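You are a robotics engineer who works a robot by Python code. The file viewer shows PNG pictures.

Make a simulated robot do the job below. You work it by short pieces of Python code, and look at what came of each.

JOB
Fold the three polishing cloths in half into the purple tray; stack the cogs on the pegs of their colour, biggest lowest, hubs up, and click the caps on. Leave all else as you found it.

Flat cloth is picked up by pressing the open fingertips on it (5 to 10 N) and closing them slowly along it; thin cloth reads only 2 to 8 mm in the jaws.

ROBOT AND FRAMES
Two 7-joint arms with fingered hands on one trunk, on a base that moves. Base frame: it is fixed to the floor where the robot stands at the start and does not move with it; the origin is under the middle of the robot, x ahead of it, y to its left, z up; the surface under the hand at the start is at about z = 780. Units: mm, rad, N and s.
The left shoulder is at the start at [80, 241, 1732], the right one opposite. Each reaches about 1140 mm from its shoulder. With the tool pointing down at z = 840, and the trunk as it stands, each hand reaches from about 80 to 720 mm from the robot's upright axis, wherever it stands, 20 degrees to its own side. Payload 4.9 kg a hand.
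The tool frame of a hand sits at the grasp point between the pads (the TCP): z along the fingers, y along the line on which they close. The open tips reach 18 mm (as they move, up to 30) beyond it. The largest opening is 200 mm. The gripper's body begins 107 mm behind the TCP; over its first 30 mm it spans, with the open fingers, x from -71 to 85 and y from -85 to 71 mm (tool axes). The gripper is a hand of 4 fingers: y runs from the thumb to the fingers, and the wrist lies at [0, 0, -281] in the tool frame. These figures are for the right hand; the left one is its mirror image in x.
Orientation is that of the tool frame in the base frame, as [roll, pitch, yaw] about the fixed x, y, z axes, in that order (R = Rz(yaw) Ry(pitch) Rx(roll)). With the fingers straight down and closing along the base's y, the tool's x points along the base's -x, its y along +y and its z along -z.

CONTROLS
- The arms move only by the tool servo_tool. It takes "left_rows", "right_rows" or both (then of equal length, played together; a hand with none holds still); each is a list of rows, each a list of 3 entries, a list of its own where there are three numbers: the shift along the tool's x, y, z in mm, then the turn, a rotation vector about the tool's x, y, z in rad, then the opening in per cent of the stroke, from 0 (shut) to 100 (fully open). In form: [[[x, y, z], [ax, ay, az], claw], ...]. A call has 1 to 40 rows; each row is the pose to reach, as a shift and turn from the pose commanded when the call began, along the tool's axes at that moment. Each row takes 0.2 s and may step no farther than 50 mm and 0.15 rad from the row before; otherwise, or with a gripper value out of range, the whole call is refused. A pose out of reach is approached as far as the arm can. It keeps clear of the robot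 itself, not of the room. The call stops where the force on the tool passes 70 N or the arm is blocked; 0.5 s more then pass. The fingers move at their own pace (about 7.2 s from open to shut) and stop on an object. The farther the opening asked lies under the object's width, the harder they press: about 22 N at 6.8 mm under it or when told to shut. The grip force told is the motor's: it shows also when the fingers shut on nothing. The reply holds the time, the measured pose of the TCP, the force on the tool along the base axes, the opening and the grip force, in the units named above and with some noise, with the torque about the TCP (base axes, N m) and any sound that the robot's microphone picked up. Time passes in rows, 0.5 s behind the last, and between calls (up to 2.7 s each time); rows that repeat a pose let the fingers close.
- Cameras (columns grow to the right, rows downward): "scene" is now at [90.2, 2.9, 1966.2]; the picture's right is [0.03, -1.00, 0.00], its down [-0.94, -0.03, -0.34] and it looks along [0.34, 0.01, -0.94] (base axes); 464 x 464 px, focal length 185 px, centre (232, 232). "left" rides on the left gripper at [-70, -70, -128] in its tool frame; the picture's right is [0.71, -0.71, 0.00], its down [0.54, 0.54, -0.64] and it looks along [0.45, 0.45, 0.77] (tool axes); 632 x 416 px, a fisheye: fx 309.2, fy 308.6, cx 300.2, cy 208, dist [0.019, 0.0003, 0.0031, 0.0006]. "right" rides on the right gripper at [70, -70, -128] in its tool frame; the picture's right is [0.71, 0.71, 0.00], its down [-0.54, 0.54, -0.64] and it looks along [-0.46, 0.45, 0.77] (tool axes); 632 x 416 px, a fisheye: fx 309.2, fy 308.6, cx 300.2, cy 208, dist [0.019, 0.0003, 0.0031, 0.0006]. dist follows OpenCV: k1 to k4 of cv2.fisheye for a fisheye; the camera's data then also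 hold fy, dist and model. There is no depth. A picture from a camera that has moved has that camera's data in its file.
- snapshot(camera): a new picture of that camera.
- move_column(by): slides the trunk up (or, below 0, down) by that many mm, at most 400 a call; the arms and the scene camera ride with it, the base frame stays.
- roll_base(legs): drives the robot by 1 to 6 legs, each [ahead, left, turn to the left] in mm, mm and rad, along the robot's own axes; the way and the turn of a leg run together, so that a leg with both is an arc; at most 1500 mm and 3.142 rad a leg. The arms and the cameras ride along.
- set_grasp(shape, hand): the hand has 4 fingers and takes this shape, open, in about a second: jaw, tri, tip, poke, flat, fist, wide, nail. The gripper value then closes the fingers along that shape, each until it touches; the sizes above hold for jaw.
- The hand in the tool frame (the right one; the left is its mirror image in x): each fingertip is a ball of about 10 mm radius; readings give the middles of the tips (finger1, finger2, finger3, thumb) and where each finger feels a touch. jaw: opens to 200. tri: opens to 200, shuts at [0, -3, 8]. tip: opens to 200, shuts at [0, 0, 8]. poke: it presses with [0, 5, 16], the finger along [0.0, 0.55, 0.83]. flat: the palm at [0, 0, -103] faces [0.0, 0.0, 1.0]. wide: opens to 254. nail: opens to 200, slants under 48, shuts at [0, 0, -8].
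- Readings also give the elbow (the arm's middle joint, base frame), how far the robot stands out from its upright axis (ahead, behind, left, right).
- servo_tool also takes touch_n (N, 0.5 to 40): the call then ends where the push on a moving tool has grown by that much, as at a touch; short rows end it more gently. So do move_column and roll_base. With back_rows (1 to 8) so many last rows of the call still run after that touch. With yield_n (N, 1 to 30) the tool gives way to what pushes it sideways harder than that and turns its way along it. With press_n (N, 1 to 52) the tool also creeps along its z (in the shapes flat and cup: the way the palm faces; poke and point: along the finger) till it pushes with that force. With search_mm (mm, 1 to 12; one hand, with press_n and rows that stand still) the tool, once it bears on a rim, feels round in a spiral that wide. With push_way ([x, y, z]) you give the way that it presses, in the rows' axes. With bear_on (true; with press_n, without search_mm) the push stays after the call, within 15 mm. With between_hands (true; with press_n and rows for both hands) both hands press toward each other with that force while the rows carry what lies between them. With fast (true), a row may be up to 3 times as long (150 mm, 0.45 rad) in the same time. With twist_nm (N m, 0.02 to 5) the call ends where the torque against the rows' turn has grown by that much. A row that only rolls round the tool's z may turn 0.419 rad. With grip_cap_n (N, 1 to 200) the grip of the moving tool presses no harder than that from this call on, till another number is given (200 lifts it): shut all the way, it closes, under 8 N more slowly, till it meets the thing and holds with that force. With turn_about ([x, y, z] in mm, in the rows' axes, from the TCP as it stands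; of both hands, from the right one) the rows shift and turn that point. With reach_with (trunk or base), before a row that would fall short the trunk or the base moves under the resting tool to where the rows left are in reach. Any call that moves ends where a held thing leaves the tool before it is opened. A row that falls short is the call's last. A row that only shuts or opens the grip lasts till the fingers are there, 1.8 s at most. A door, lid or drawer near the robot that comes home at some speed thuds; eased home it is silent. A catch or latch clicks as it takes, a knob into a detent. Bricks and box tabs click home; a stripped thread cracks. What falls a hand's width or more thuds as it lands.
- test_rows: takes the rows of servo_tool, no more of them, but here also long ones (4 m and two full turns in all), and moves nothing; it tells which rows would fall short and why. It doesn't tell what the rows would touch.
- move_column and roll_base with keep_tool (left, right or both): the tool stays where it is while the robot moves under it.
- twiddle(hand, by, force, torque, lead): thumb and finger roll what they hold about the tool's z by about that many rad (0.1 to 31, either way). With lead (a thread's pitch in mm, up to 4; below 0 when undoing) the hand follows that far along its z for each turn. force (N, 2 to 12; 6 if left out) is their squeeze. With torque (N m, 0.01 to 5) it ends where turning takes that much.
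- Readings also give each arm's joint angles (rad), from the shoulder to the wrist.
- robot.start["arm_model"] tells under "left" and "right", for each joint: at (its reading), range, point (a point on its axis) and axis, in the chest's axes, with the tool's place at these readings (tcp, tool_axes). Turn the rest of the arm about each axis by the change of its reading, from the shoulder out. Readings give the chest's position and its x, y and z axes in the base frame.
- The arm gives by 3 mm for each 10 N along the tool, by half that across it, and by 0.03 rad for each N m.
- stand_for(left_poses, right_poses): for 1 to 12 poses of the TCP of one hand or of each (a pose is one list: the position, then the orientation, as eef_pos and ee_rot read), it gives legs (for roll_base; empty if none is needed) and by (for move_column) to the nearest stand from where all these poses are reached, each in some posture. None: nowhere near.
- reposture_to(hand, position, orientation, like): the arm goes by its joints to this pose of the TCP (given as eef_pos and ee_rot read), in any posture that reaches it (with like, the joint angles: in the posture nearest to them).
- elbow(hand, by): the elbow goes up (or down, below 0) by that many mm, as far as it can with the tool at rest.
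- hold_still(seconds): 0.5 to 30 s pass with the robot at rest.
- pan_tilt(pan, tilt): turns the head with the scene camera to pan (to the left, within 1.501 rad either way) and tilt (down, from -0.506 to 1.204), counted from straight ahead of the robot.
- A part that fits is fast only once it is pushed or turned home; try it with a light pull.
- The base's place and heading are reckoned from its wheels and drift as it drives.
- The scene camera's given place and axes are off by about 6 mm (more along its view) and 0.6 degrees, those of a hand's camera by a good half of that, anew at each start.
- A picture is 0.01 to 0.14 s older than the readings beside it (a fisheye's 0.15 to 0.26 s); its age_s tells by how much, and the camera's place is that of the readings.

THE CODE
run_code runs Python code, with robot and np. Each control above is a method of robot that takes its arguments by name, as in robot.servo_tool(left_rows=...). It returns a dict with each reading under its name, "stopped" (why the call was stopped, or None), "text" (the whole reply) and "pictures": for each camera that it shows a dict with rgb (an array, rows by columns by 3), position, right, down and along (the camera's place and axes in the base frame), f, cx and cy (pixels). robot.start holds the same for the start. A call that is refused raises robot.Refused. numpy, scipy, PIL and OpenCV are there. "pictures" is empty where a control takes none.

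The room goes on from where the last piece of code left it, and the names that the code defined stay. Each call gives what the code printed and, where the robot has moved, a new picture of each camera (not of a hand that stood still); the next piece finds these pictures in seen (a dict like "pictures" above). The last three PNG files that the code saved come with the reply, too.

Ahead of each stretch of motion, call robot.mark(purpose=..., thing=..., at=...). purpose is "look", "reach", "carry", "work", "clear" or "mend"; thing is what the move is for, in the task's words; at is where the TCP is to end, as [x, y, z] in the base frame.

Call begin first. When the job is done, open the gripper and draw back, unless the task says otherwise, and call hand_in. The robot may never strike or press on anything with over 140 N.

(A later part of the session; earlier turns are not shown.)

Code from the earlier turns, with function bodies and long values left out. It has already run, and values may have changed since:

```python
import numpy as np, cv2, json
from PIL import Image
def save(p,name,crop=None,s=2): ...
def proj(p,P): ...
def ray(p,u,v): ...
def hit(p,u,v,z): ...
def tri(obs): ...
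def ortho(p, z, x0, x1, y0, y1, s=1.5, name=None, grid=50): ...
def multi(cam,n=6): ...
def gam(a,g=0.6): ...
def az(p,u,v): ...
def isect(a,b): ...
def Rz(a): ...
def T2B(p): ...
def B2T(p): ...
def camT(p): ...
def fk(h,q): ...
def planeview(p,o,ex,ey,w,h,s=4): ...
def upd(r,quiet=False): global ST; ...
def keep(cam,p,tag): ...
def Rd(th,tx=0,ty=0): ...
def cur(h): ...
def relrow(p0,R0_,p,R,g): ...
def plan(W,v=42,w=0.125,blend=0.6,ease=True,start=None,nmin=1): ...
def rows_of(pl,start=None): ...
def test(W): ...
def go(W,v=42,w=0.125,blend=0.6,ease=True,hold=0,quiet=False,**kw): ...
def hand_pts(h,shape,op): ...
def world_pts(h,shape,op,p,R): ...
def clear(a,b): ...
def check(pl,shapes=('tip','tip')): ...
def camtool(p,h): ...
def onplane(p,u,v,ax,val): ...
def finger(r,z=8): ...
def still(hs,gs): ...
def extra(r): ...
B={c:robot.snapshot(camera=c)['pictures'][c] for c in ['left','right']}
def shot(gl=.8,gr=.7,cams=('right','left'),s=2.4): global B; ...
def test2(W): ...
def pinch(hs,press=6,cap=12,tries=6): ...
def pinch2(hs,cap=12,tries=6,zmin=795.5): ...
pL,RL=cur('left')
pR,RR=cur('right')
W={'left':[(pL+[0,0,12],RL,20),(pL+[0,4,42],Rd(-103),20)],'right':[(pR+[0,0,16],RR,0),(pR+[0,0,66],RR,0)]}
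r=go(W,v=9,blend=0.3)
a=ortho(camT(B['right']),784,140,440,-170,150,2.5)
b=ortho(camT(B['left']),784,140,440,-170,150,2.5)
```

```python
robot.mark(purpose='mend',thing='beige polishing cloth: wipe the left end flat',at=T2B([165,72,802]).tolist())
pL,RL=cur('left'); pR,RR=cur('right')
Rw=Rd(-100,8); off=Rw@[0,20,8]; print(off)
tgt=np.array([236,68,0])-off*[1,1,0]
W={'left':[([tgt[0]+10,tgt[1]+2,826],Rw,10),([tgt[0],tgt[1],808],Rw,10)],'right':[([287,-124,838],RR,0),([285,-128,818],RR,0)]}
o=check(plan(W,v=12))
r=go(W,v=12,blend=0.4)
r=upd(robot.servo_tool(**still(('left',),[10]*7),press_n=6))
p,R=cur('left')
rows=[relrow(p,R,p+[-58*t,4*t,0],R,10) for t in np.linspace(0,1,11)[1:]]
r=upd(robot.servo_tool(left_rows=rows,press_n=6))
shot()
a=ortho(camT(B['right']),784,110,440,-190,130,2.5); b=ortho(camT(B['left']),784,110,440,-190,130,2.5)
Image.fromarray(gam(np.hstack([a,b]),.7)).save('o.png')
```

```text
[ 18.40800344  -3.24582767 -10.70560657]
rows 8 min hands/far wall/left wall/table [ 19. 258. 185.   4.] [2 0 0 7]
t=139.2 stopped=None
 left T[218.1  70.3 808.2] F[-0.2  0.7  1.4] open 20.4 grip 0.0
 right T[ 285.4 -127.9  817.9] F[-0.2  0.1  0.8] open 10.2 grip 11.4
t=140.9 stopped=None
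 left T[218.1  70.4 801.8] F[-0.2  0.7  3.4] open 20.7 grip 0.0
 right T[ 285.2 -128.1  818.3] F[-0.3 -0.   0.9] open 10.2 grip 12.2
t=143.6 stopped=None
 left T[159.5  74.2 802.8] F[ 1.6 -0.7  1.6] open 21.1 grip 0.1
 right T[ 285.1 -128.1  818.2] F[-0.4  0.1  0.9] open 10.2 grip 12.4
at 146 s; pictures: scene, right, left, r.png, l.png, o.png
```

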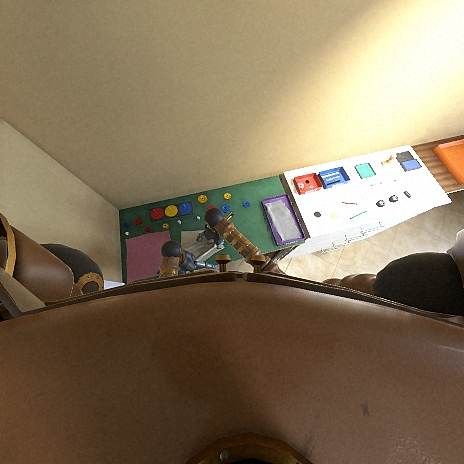

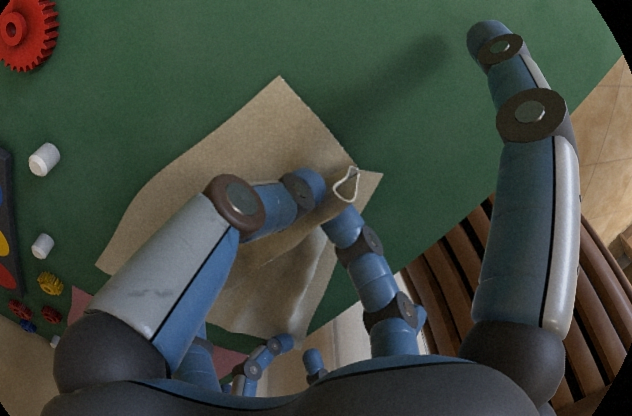

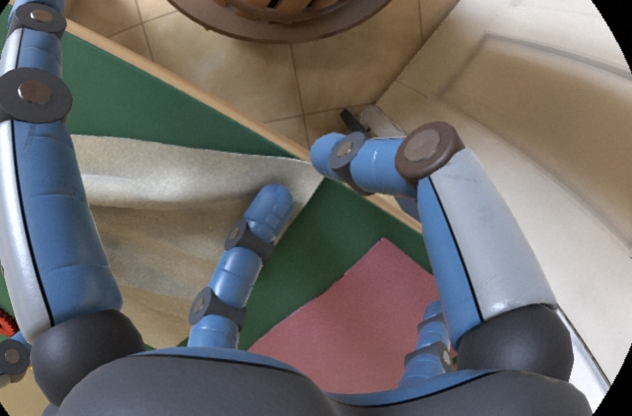

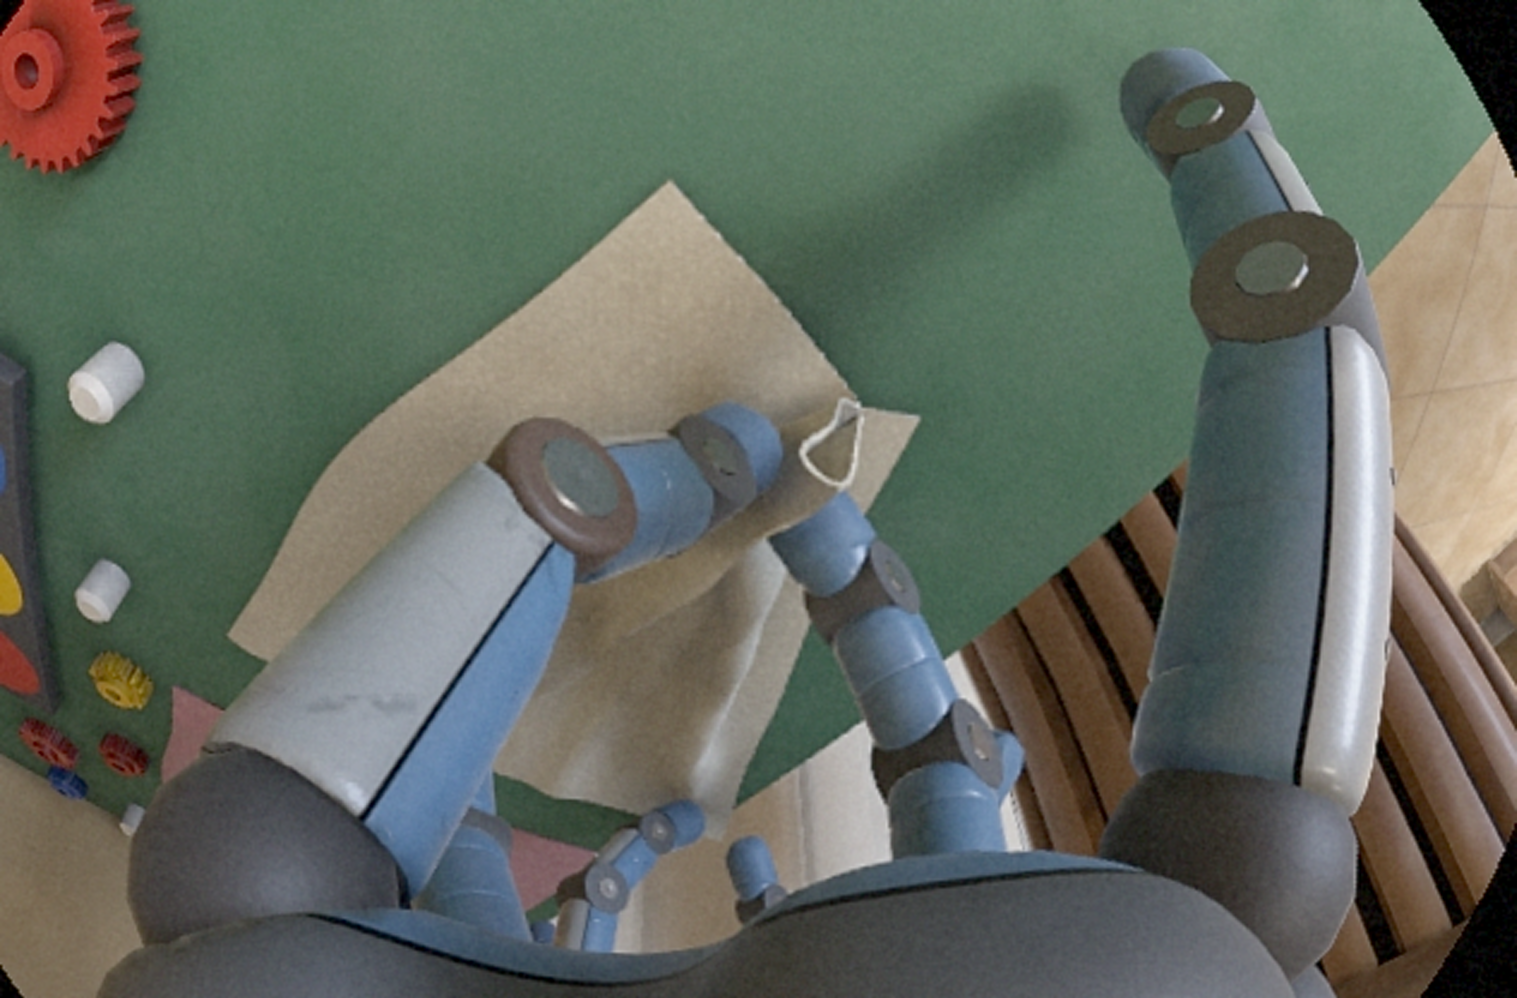

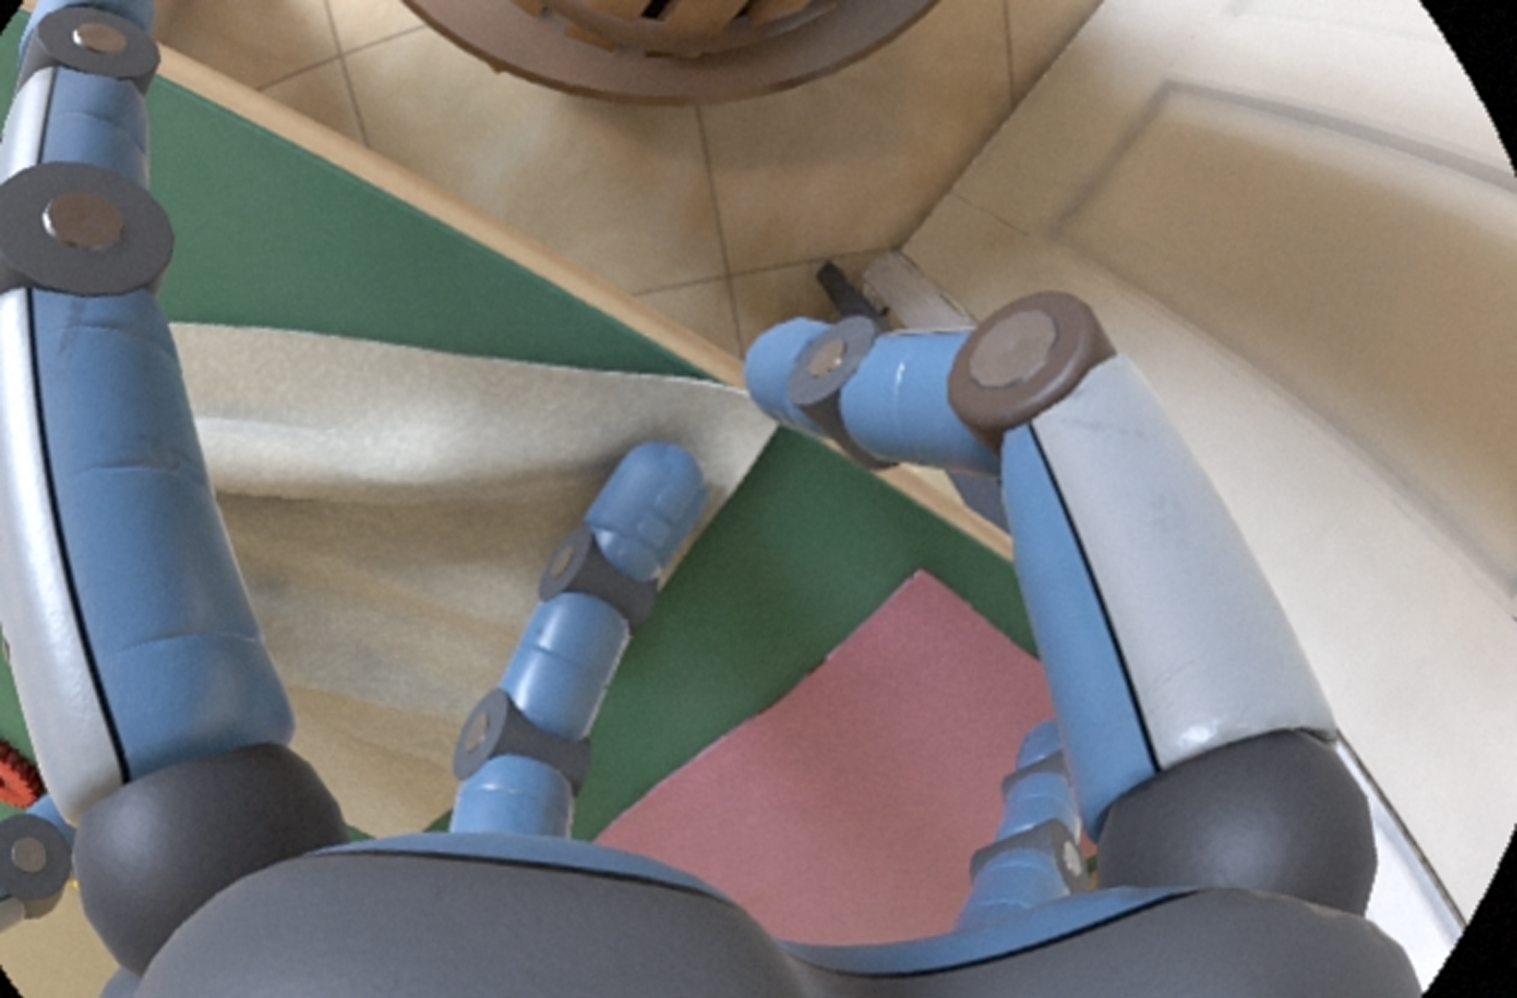

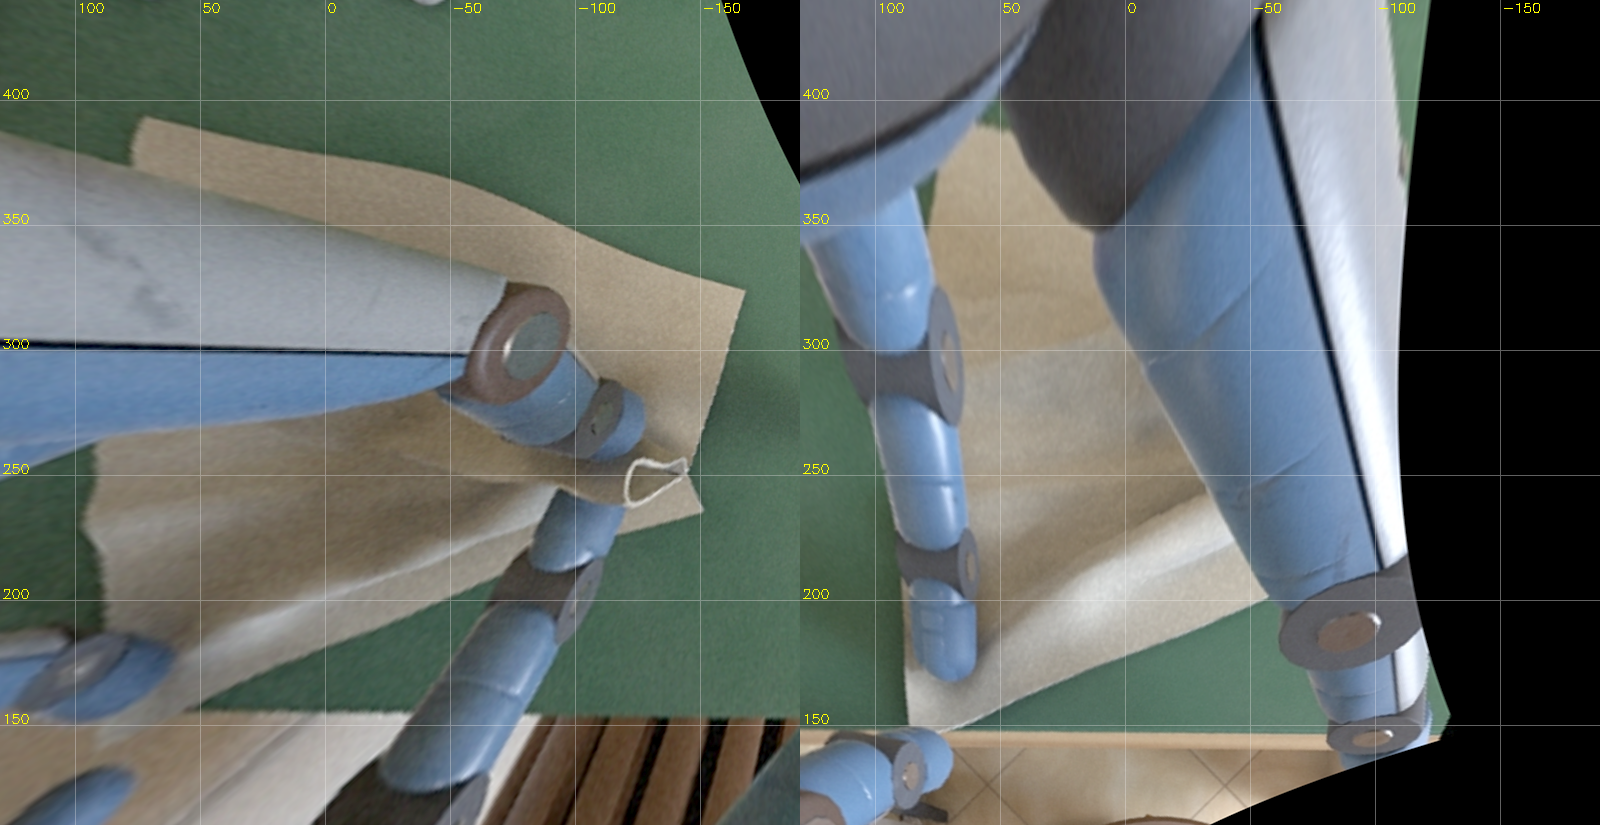

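```python
robot.mark(purpose='mend',thing='beige polishing cloth: push up one ridge on the middle line',at=T2B([289,57,801]).tolist())
p,R=cur('left'); Rt=Rd(-101,-3)
W={'left':[(p+[2,0,14],R,27),(p+[16,-2,27],Rd(-100,5),27),([272,58,828],Rt,27),([281,57,818],Rt,27),([281,57,807],Rt,27)]}
o=check(plan(W,v=14,blend=0.5))
r=go(W,v=14,blend=0.5)
r=upd(robot.servo_tool(**still(('left',),[27]*7),press_n=5.5))
p,R=cur('left')
rows=[relrow(p,R,p+[8*t,0,-0.8*t],R,12) for t in np.linspace(0,1,7)[1:]]
r=upd(robot.servo_tool(left_rows=rows)); print(r['left_fingertips'])
shot()
a=ortho(camT(B['right']),784,110,440,-190,130,2.5); b=ortho(camT(B['left']),784,110,440,-190,130,2.5)
Image.fromarray(gam(np.hstack([a,b]),.7)).save('o.png')
```

```text
rows 13 min hands/far wall/left wall/table [ 14. 263. 191.   4.] [ 9 12  0 12]
t=150.1 stopped=None
 left T[280.4  57.4 805.9] F[-0.8  0.   1.1] open 53.4 grip 0.0
 right T[ 285.1 -128.1  818.2] F[-0.4 -0.2  0.7] open 10.2 grip 12.6
t=151.9 stopped=None
 left T[280.7  57.5 801.5] F[-0.3 -1.   2.5] open 53.7 grip 0.1
 right T[ 285.  -128.2  818.3] F[-0.4 -0.2  0.7] open 10.2 grip 11.8
t=154.1 stopped=stopped in row 6 (left hand): the held thing left the tool; the commanded pose is now the measured one
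 left T[289.   57.5 800.3] F[-0.   0.2  0.3] open 23.8 grip 0.0
 right T[ 285.2 -128.1  818.3] F[-0.6 -0.5  0.1] open 10.2 grip 11.9
[[-141.7, 0.3, -8.5], [-0.2, 19.9, 7.0], [145.2, -0.5, -12.1], [0.2, -21.7, 7.2]]
at 156 s; pictures: scene, left, r.png, l.png, o.png
```

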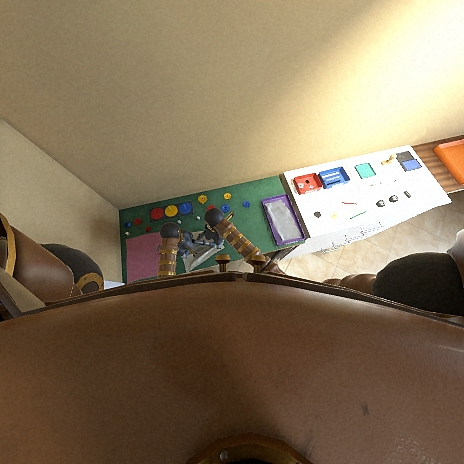

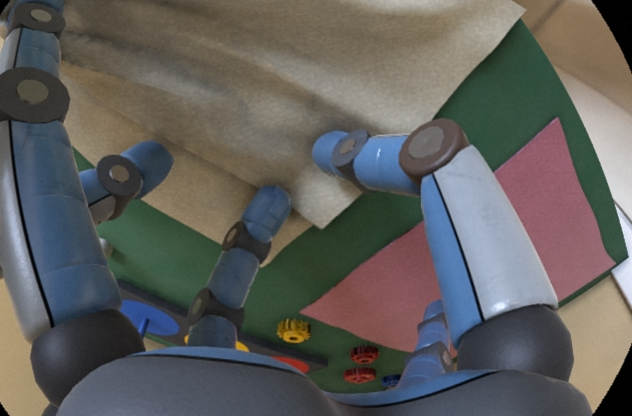

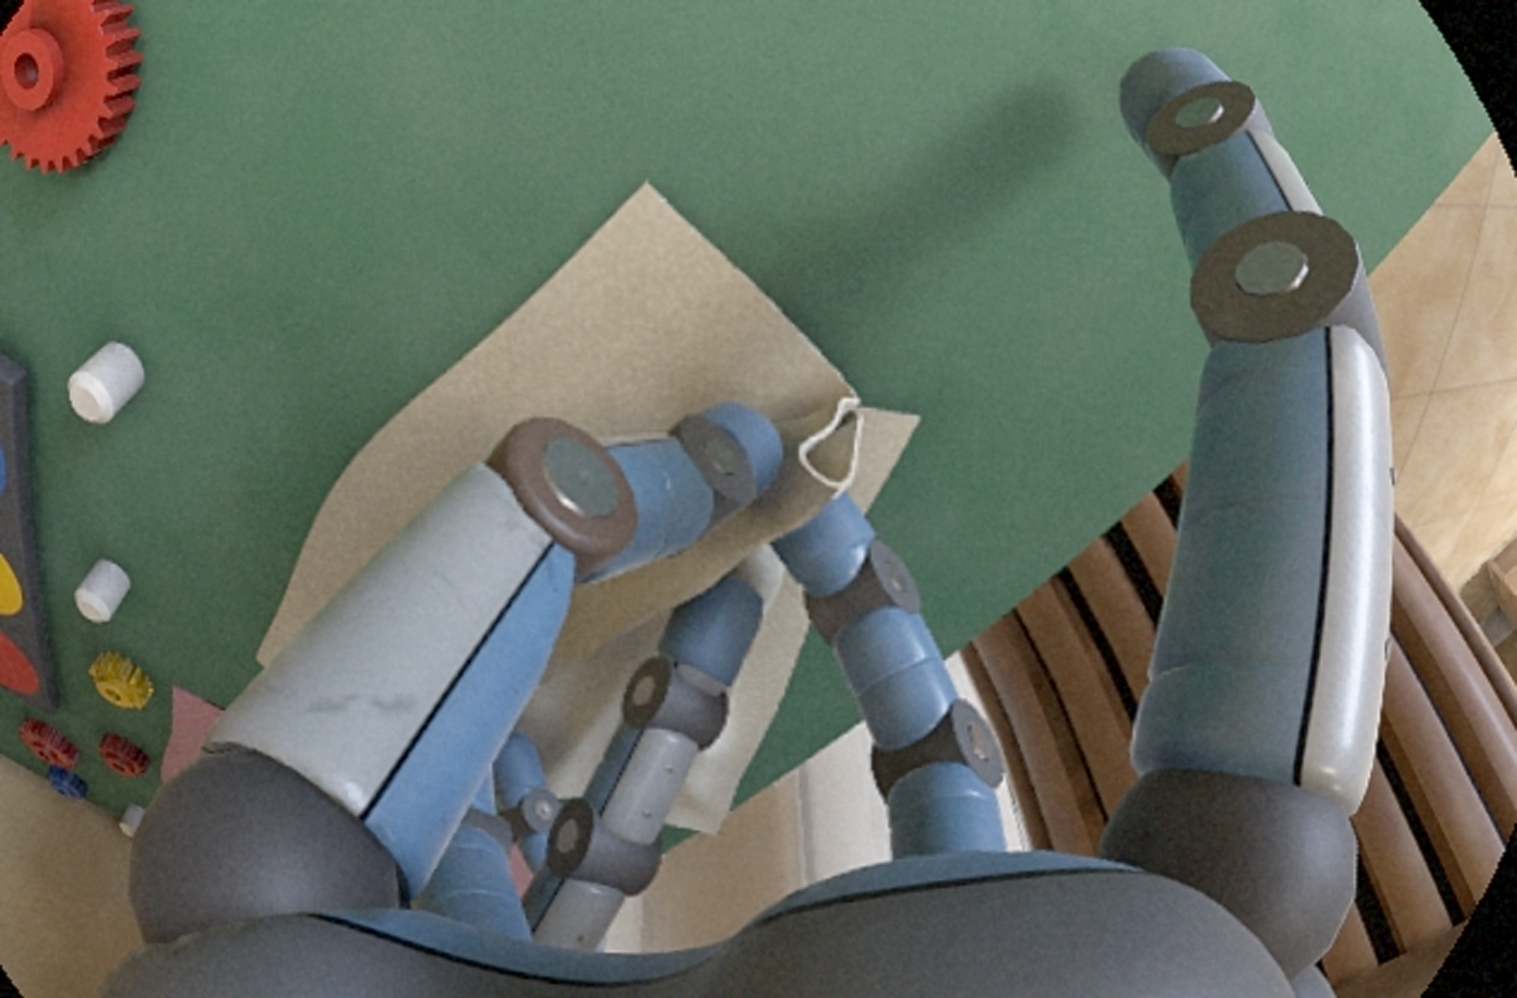

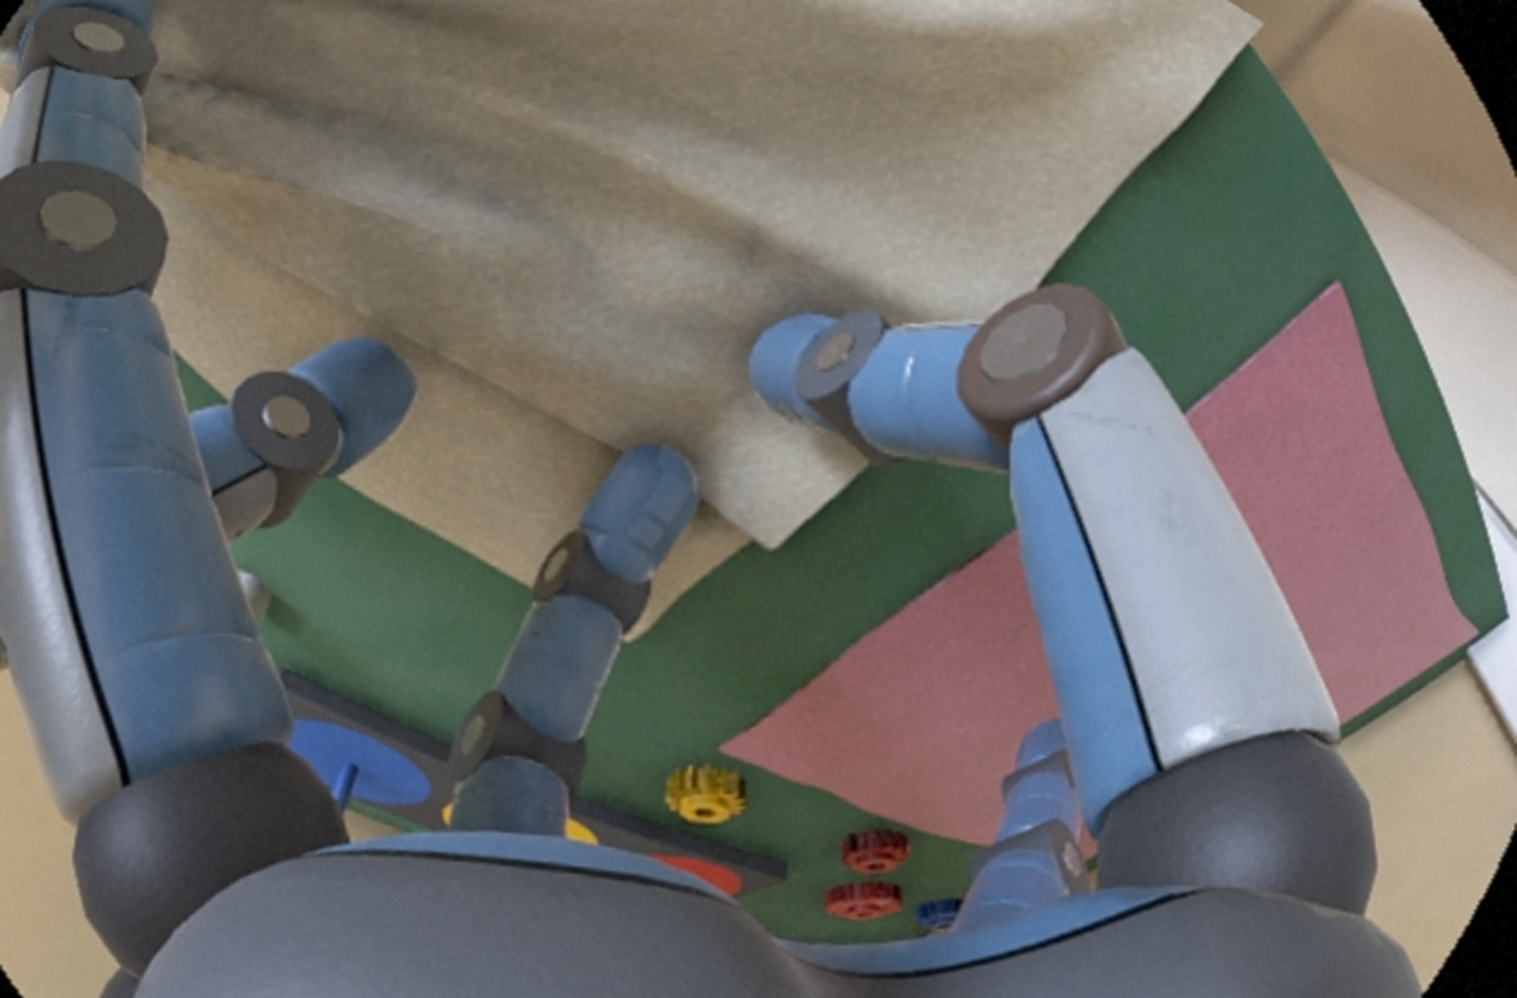

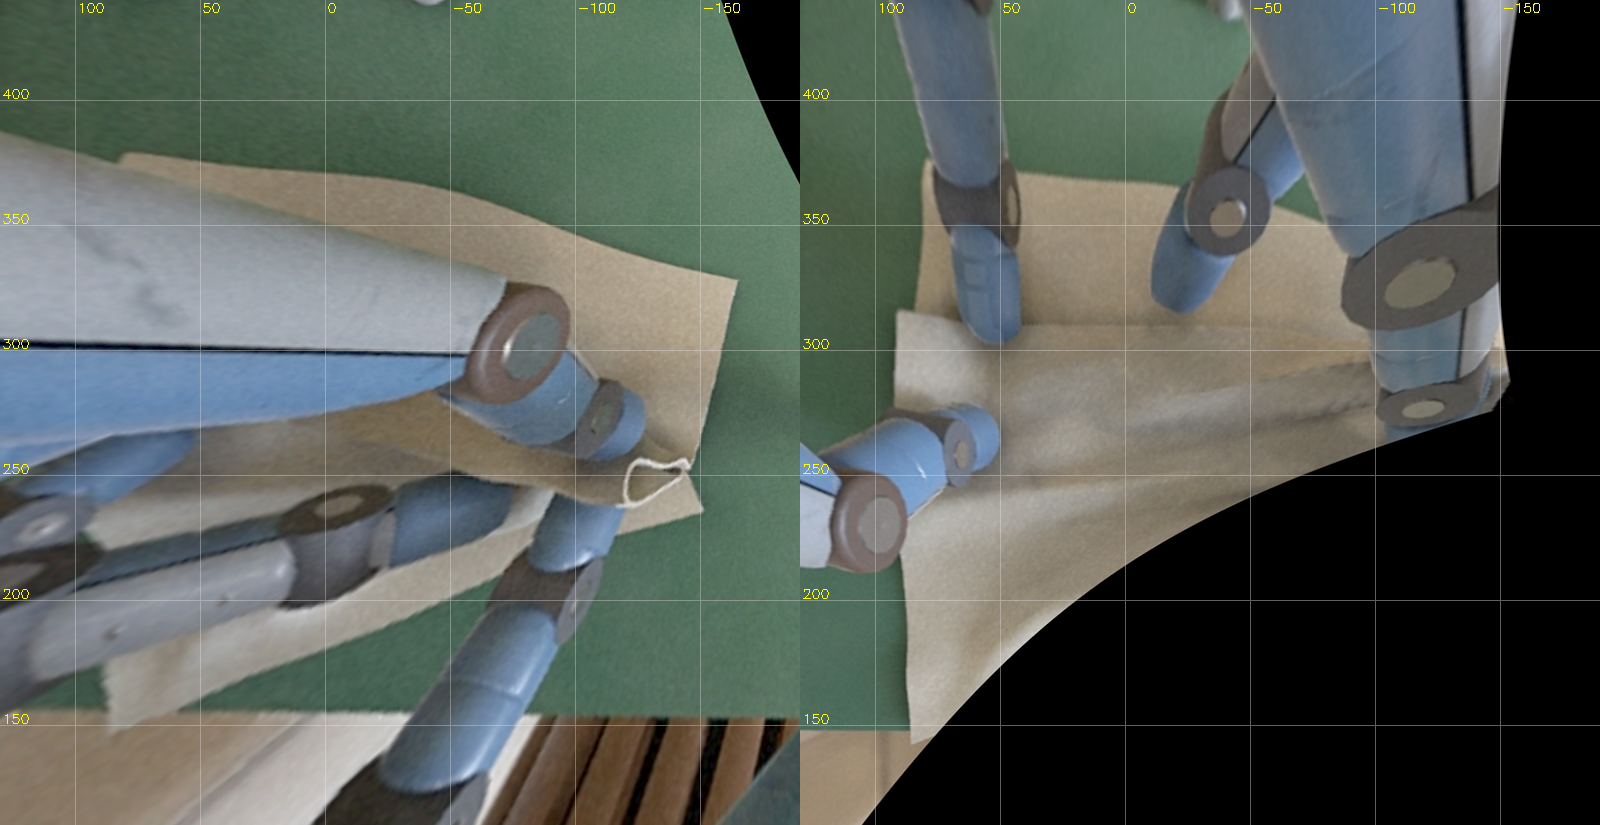

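```python
robot.mark(purpose='mend',thing='beige polishing cloth: narrow pinch on the middle line',at=T2B([267,60,799]).tolist())
p,R=cur('left'); Rt=Rd(-99,0.5)
W={'left':[(p+[0,0,12],R,15),(p+[-4,1,23],Rd(-100,-1),15),([268,60,822],Rt,15),([267,60,805],Rt,15)]}
r=go(W,v=8,blend=0.5)
r=upd(robot.servo_tool(**still(('left',),[15]*8),press_n=8)); print(r['left_fingertips'])
shot(cams=('left',))
a=ortho(camT(B['left']),784,130,400,-100,130,3.5,'o.png')
```

```text
t=159.6 stopped=None
 left T[267.3  60.3 804.8] F[-0.3  1.1  1.3] open 29.9 grip 0.1
 right T[ 285.2 -128.1  818.2] F[-0.6 -0.5  0.1] open 10.2 grip 12.2
t=161.7 stopped=None
 left T[267.4  59.8 799.6] F[0.1 2.  8.3] open 30.6 grip 0.0
 right T[ 285.  -128.2  818.2] F[-0.5 -0.4  0.1] open 10.2 grip 12.2
[[-146.6, 0.7, -13.2], [0.7, 23.2, 8.3], [146.9, -0.7, -13.1], [0.6, -25.1, 7.7]]
at 163 s; pictures: scene, left, l.png, o.png
```

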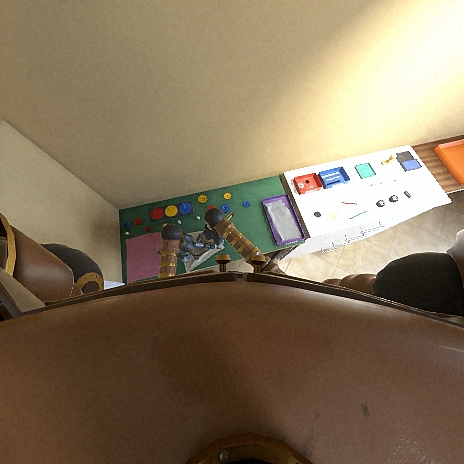

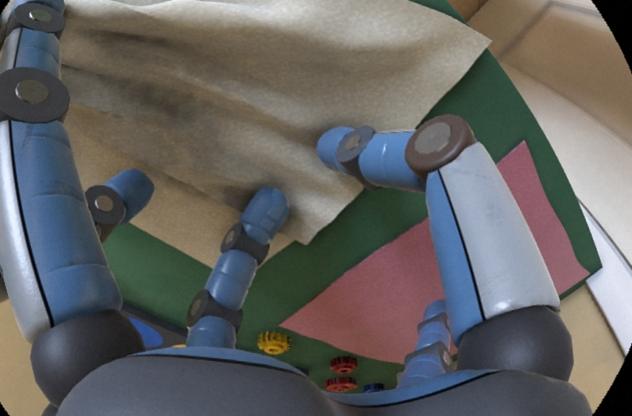

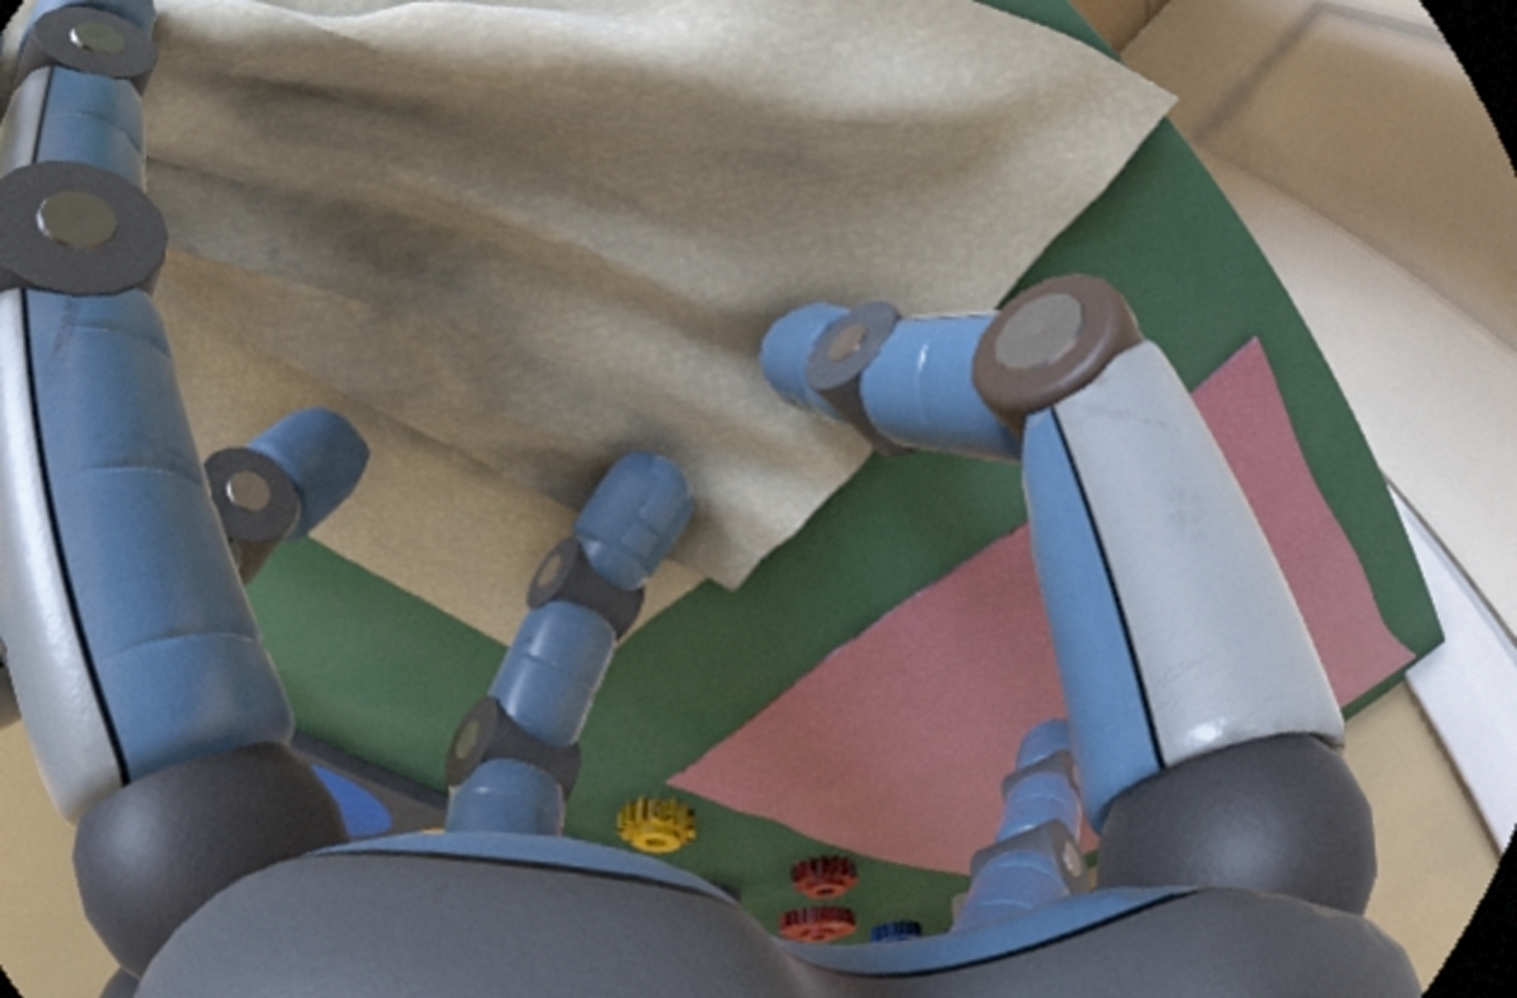

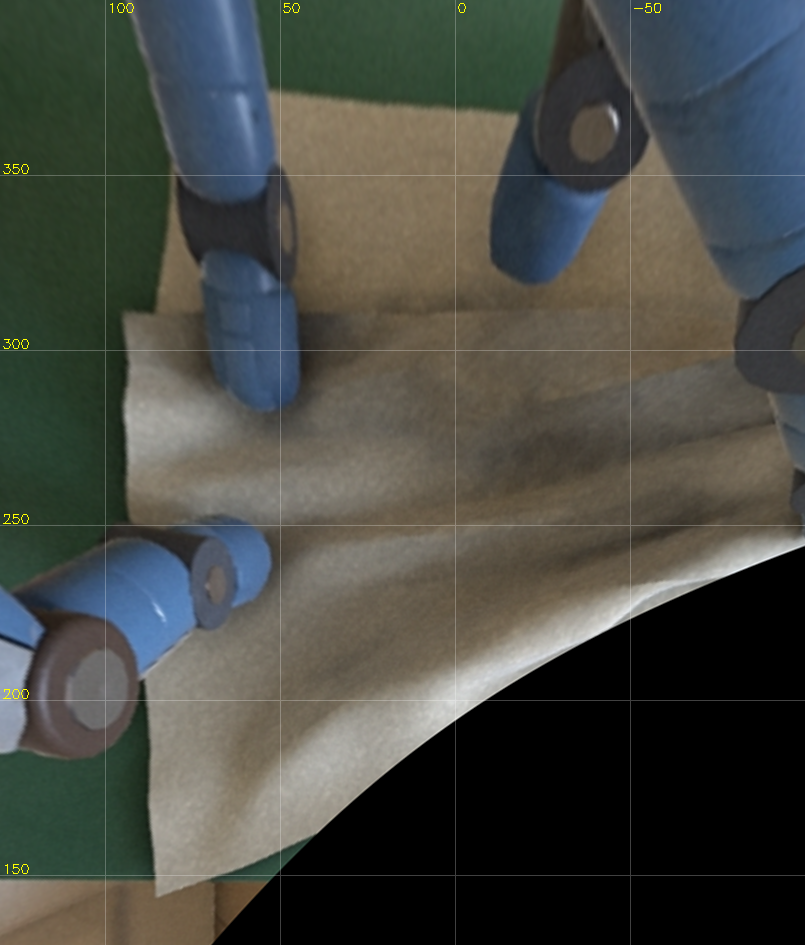

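```python
for i in range(4):
    dz=[1.5,3.,3.] if i==0 else [3.5 if r['stopped'] else 0.]*2
    r=upd(robot.servo_tool(left_rows=[[[0,0,d],[0,0,0],0.] for d in dz],grip_cap_n=12)); print(r['left_fingertips'])
    if not r['stopped'] and r['left_opening']<16 and r['left_gripper_force']>5: break
shot()
a=ortho(camT(B['left']),784,130,400,-100,130,3.5,'o.png')
```

```text
t=167.8 stopped=None
 left T[266.5  59.5 800.6] F[-3.5  0.2 20.3] open 15.0 grip 0.0
 right T[ 284.6 -128.5  818.4] F[-1.   0.2  0.4] open 10.2 grip 11.9
[[-146.6, 0.7, -13.2], [0.5, 24.5, 8.4], [146.9, -0.7, -13.1], [-0.4, -13.8, 9.2]]
t=169.1 stopped=None
 left T[265.1  59.8 798.6] F[-6.5  0.5 15.3] open 5.4 grip 11.9
 right T[ 284.5 -128.4  818.7] F[-0.3  0.5 -0.2] open 10.2 grip 12.4
[[-128.7, -0.4, -1.1], [-0.1, 16.3, 4.0], [128.4, 0.0, -0.9], [-0.4, -1.7, 7.1]]
at 170 s; pictures: scene, left, r.png, l.png, o.png
```

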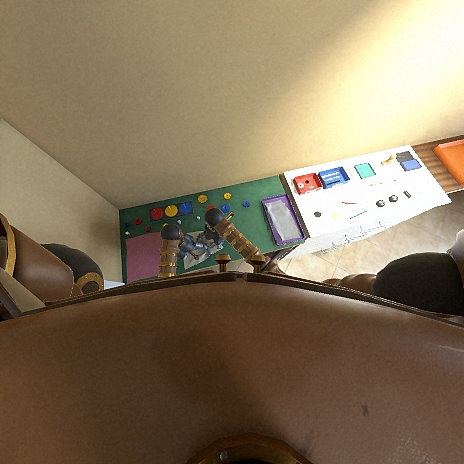

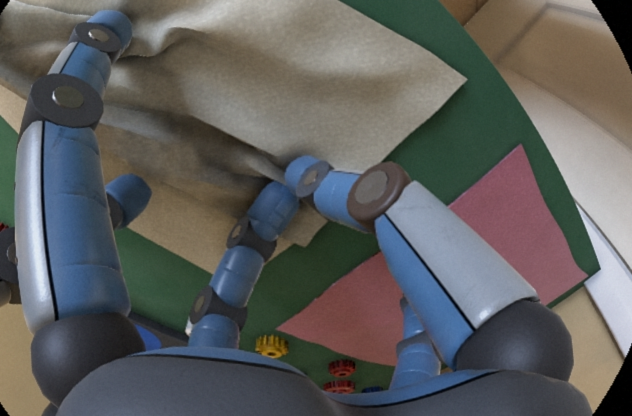

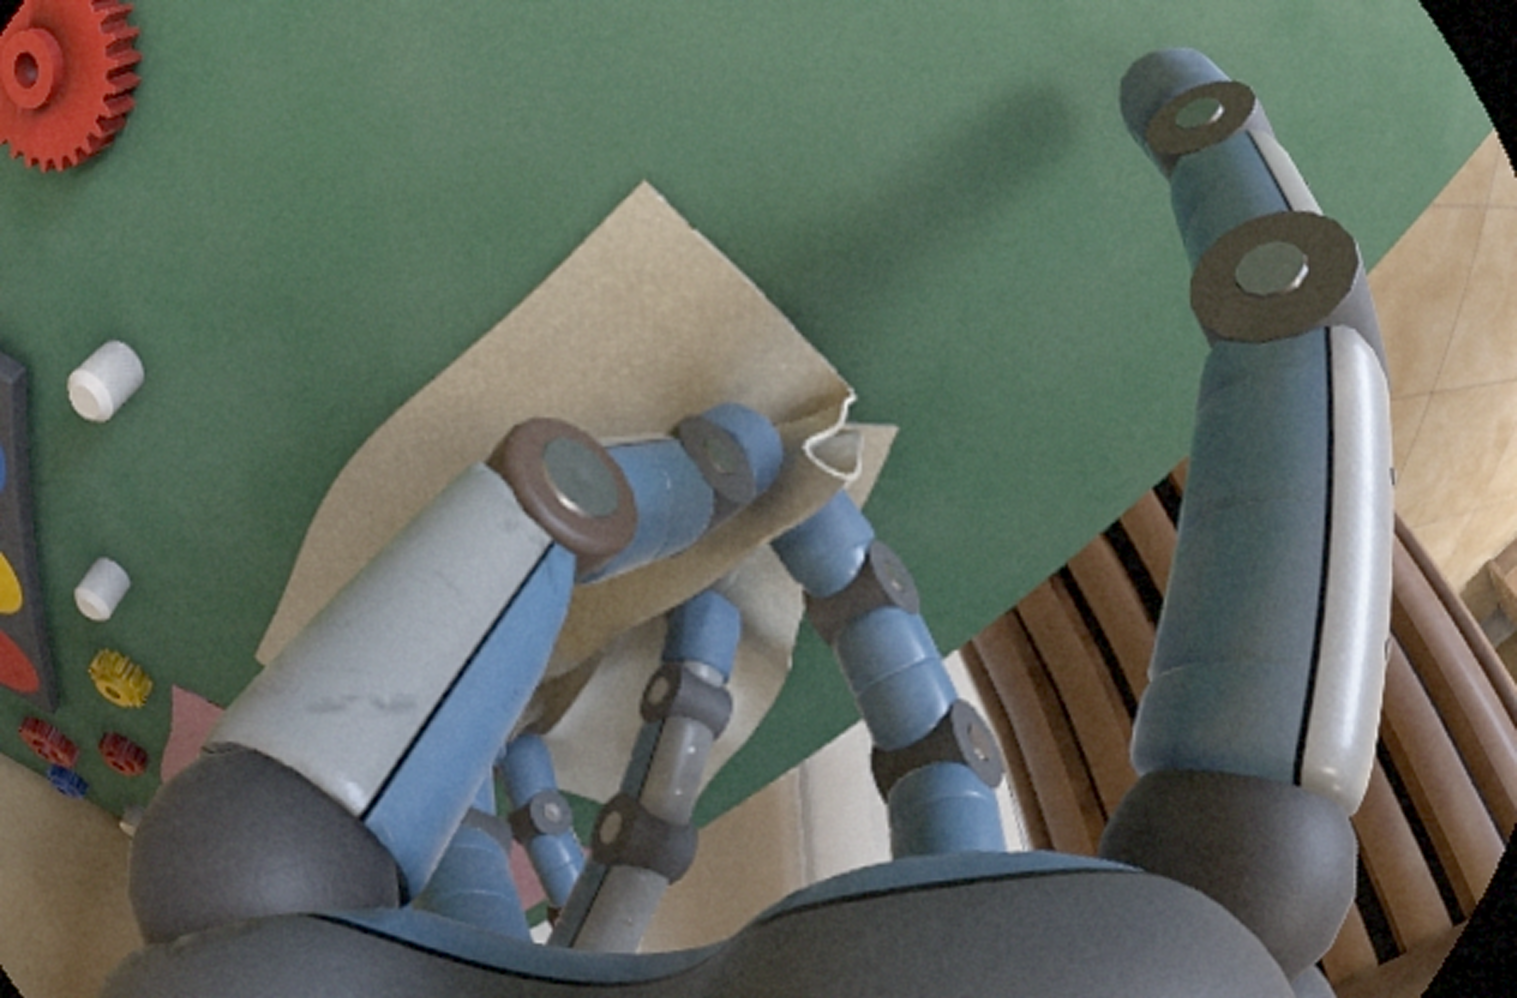

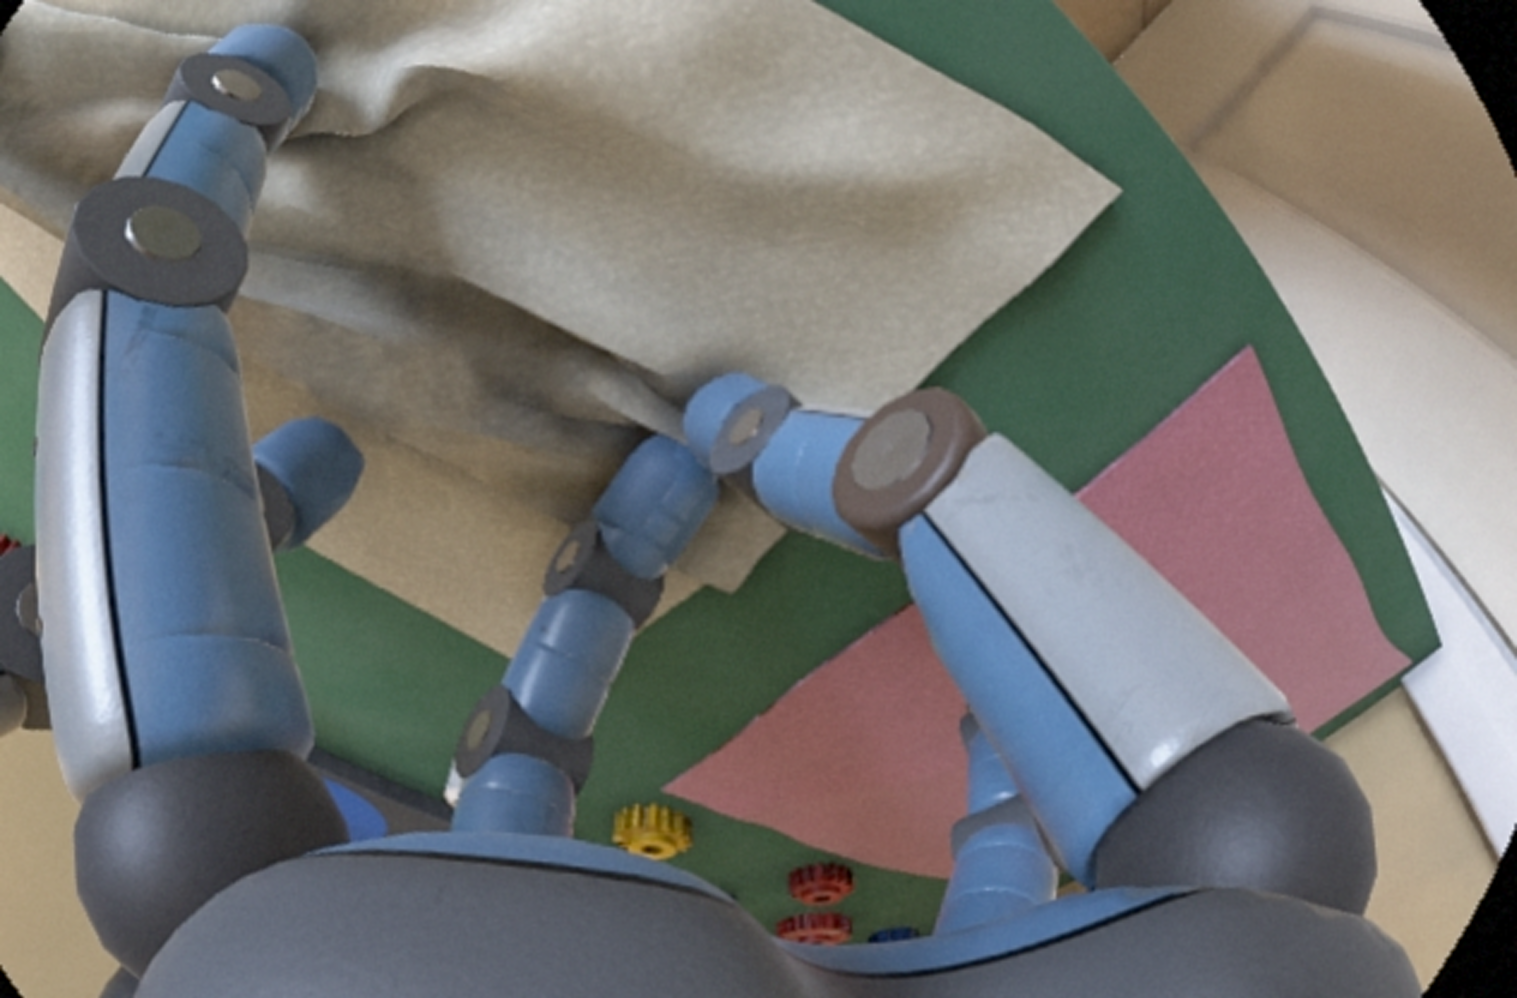

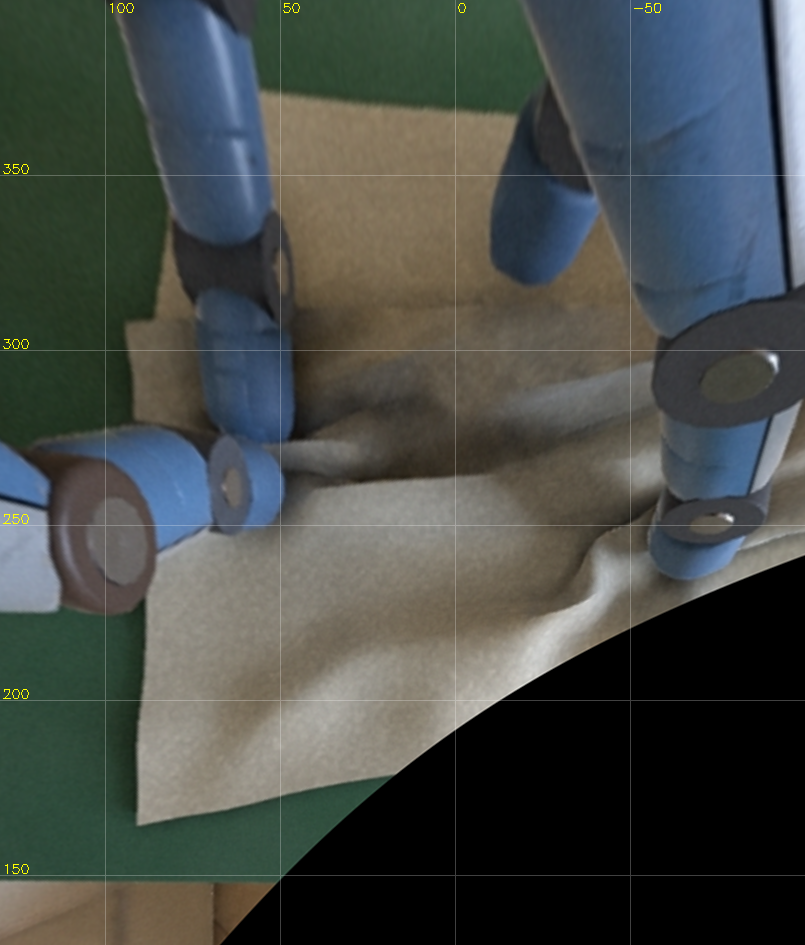

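```python
robot.mark(purpose='work',thing='beige polishing cloth: lift by the middle so it folds in half',at=T2B([268,60,850]).tolist())
pL,RL=cur('left'); pR,RR=cur('right')
zs=[3,7,11,16,22,29,37,46,54]
pl={'left':[(pL+[0,0,z],RL,0) for z in zs],'right':[(pR+[0,0,max(0,z-22)],RR,0) for z in zs]}
r=upd(robot.servo_tool(**rows_of(pl))); print(r['left_fingertips'])
shot()
```

```text
t=172.5 stopped=None
 left T[266.7  59.8 848.4] F[0.2 0.2 1.1] open 5.4 grip 12.7
 right T[ 284.7 -128.4  850. ] F[ 1.8  0.2 -2.7] open 10.2 grip 11.4
[[-116.5, -0.2, 5.6], [-0.1, 16.3, 4.0], [115.7, 0.5, 6.7], [-0.4, -1.7, 7.1]]
at 173 s; pictures: scene, right, left, r.png, l.png
```

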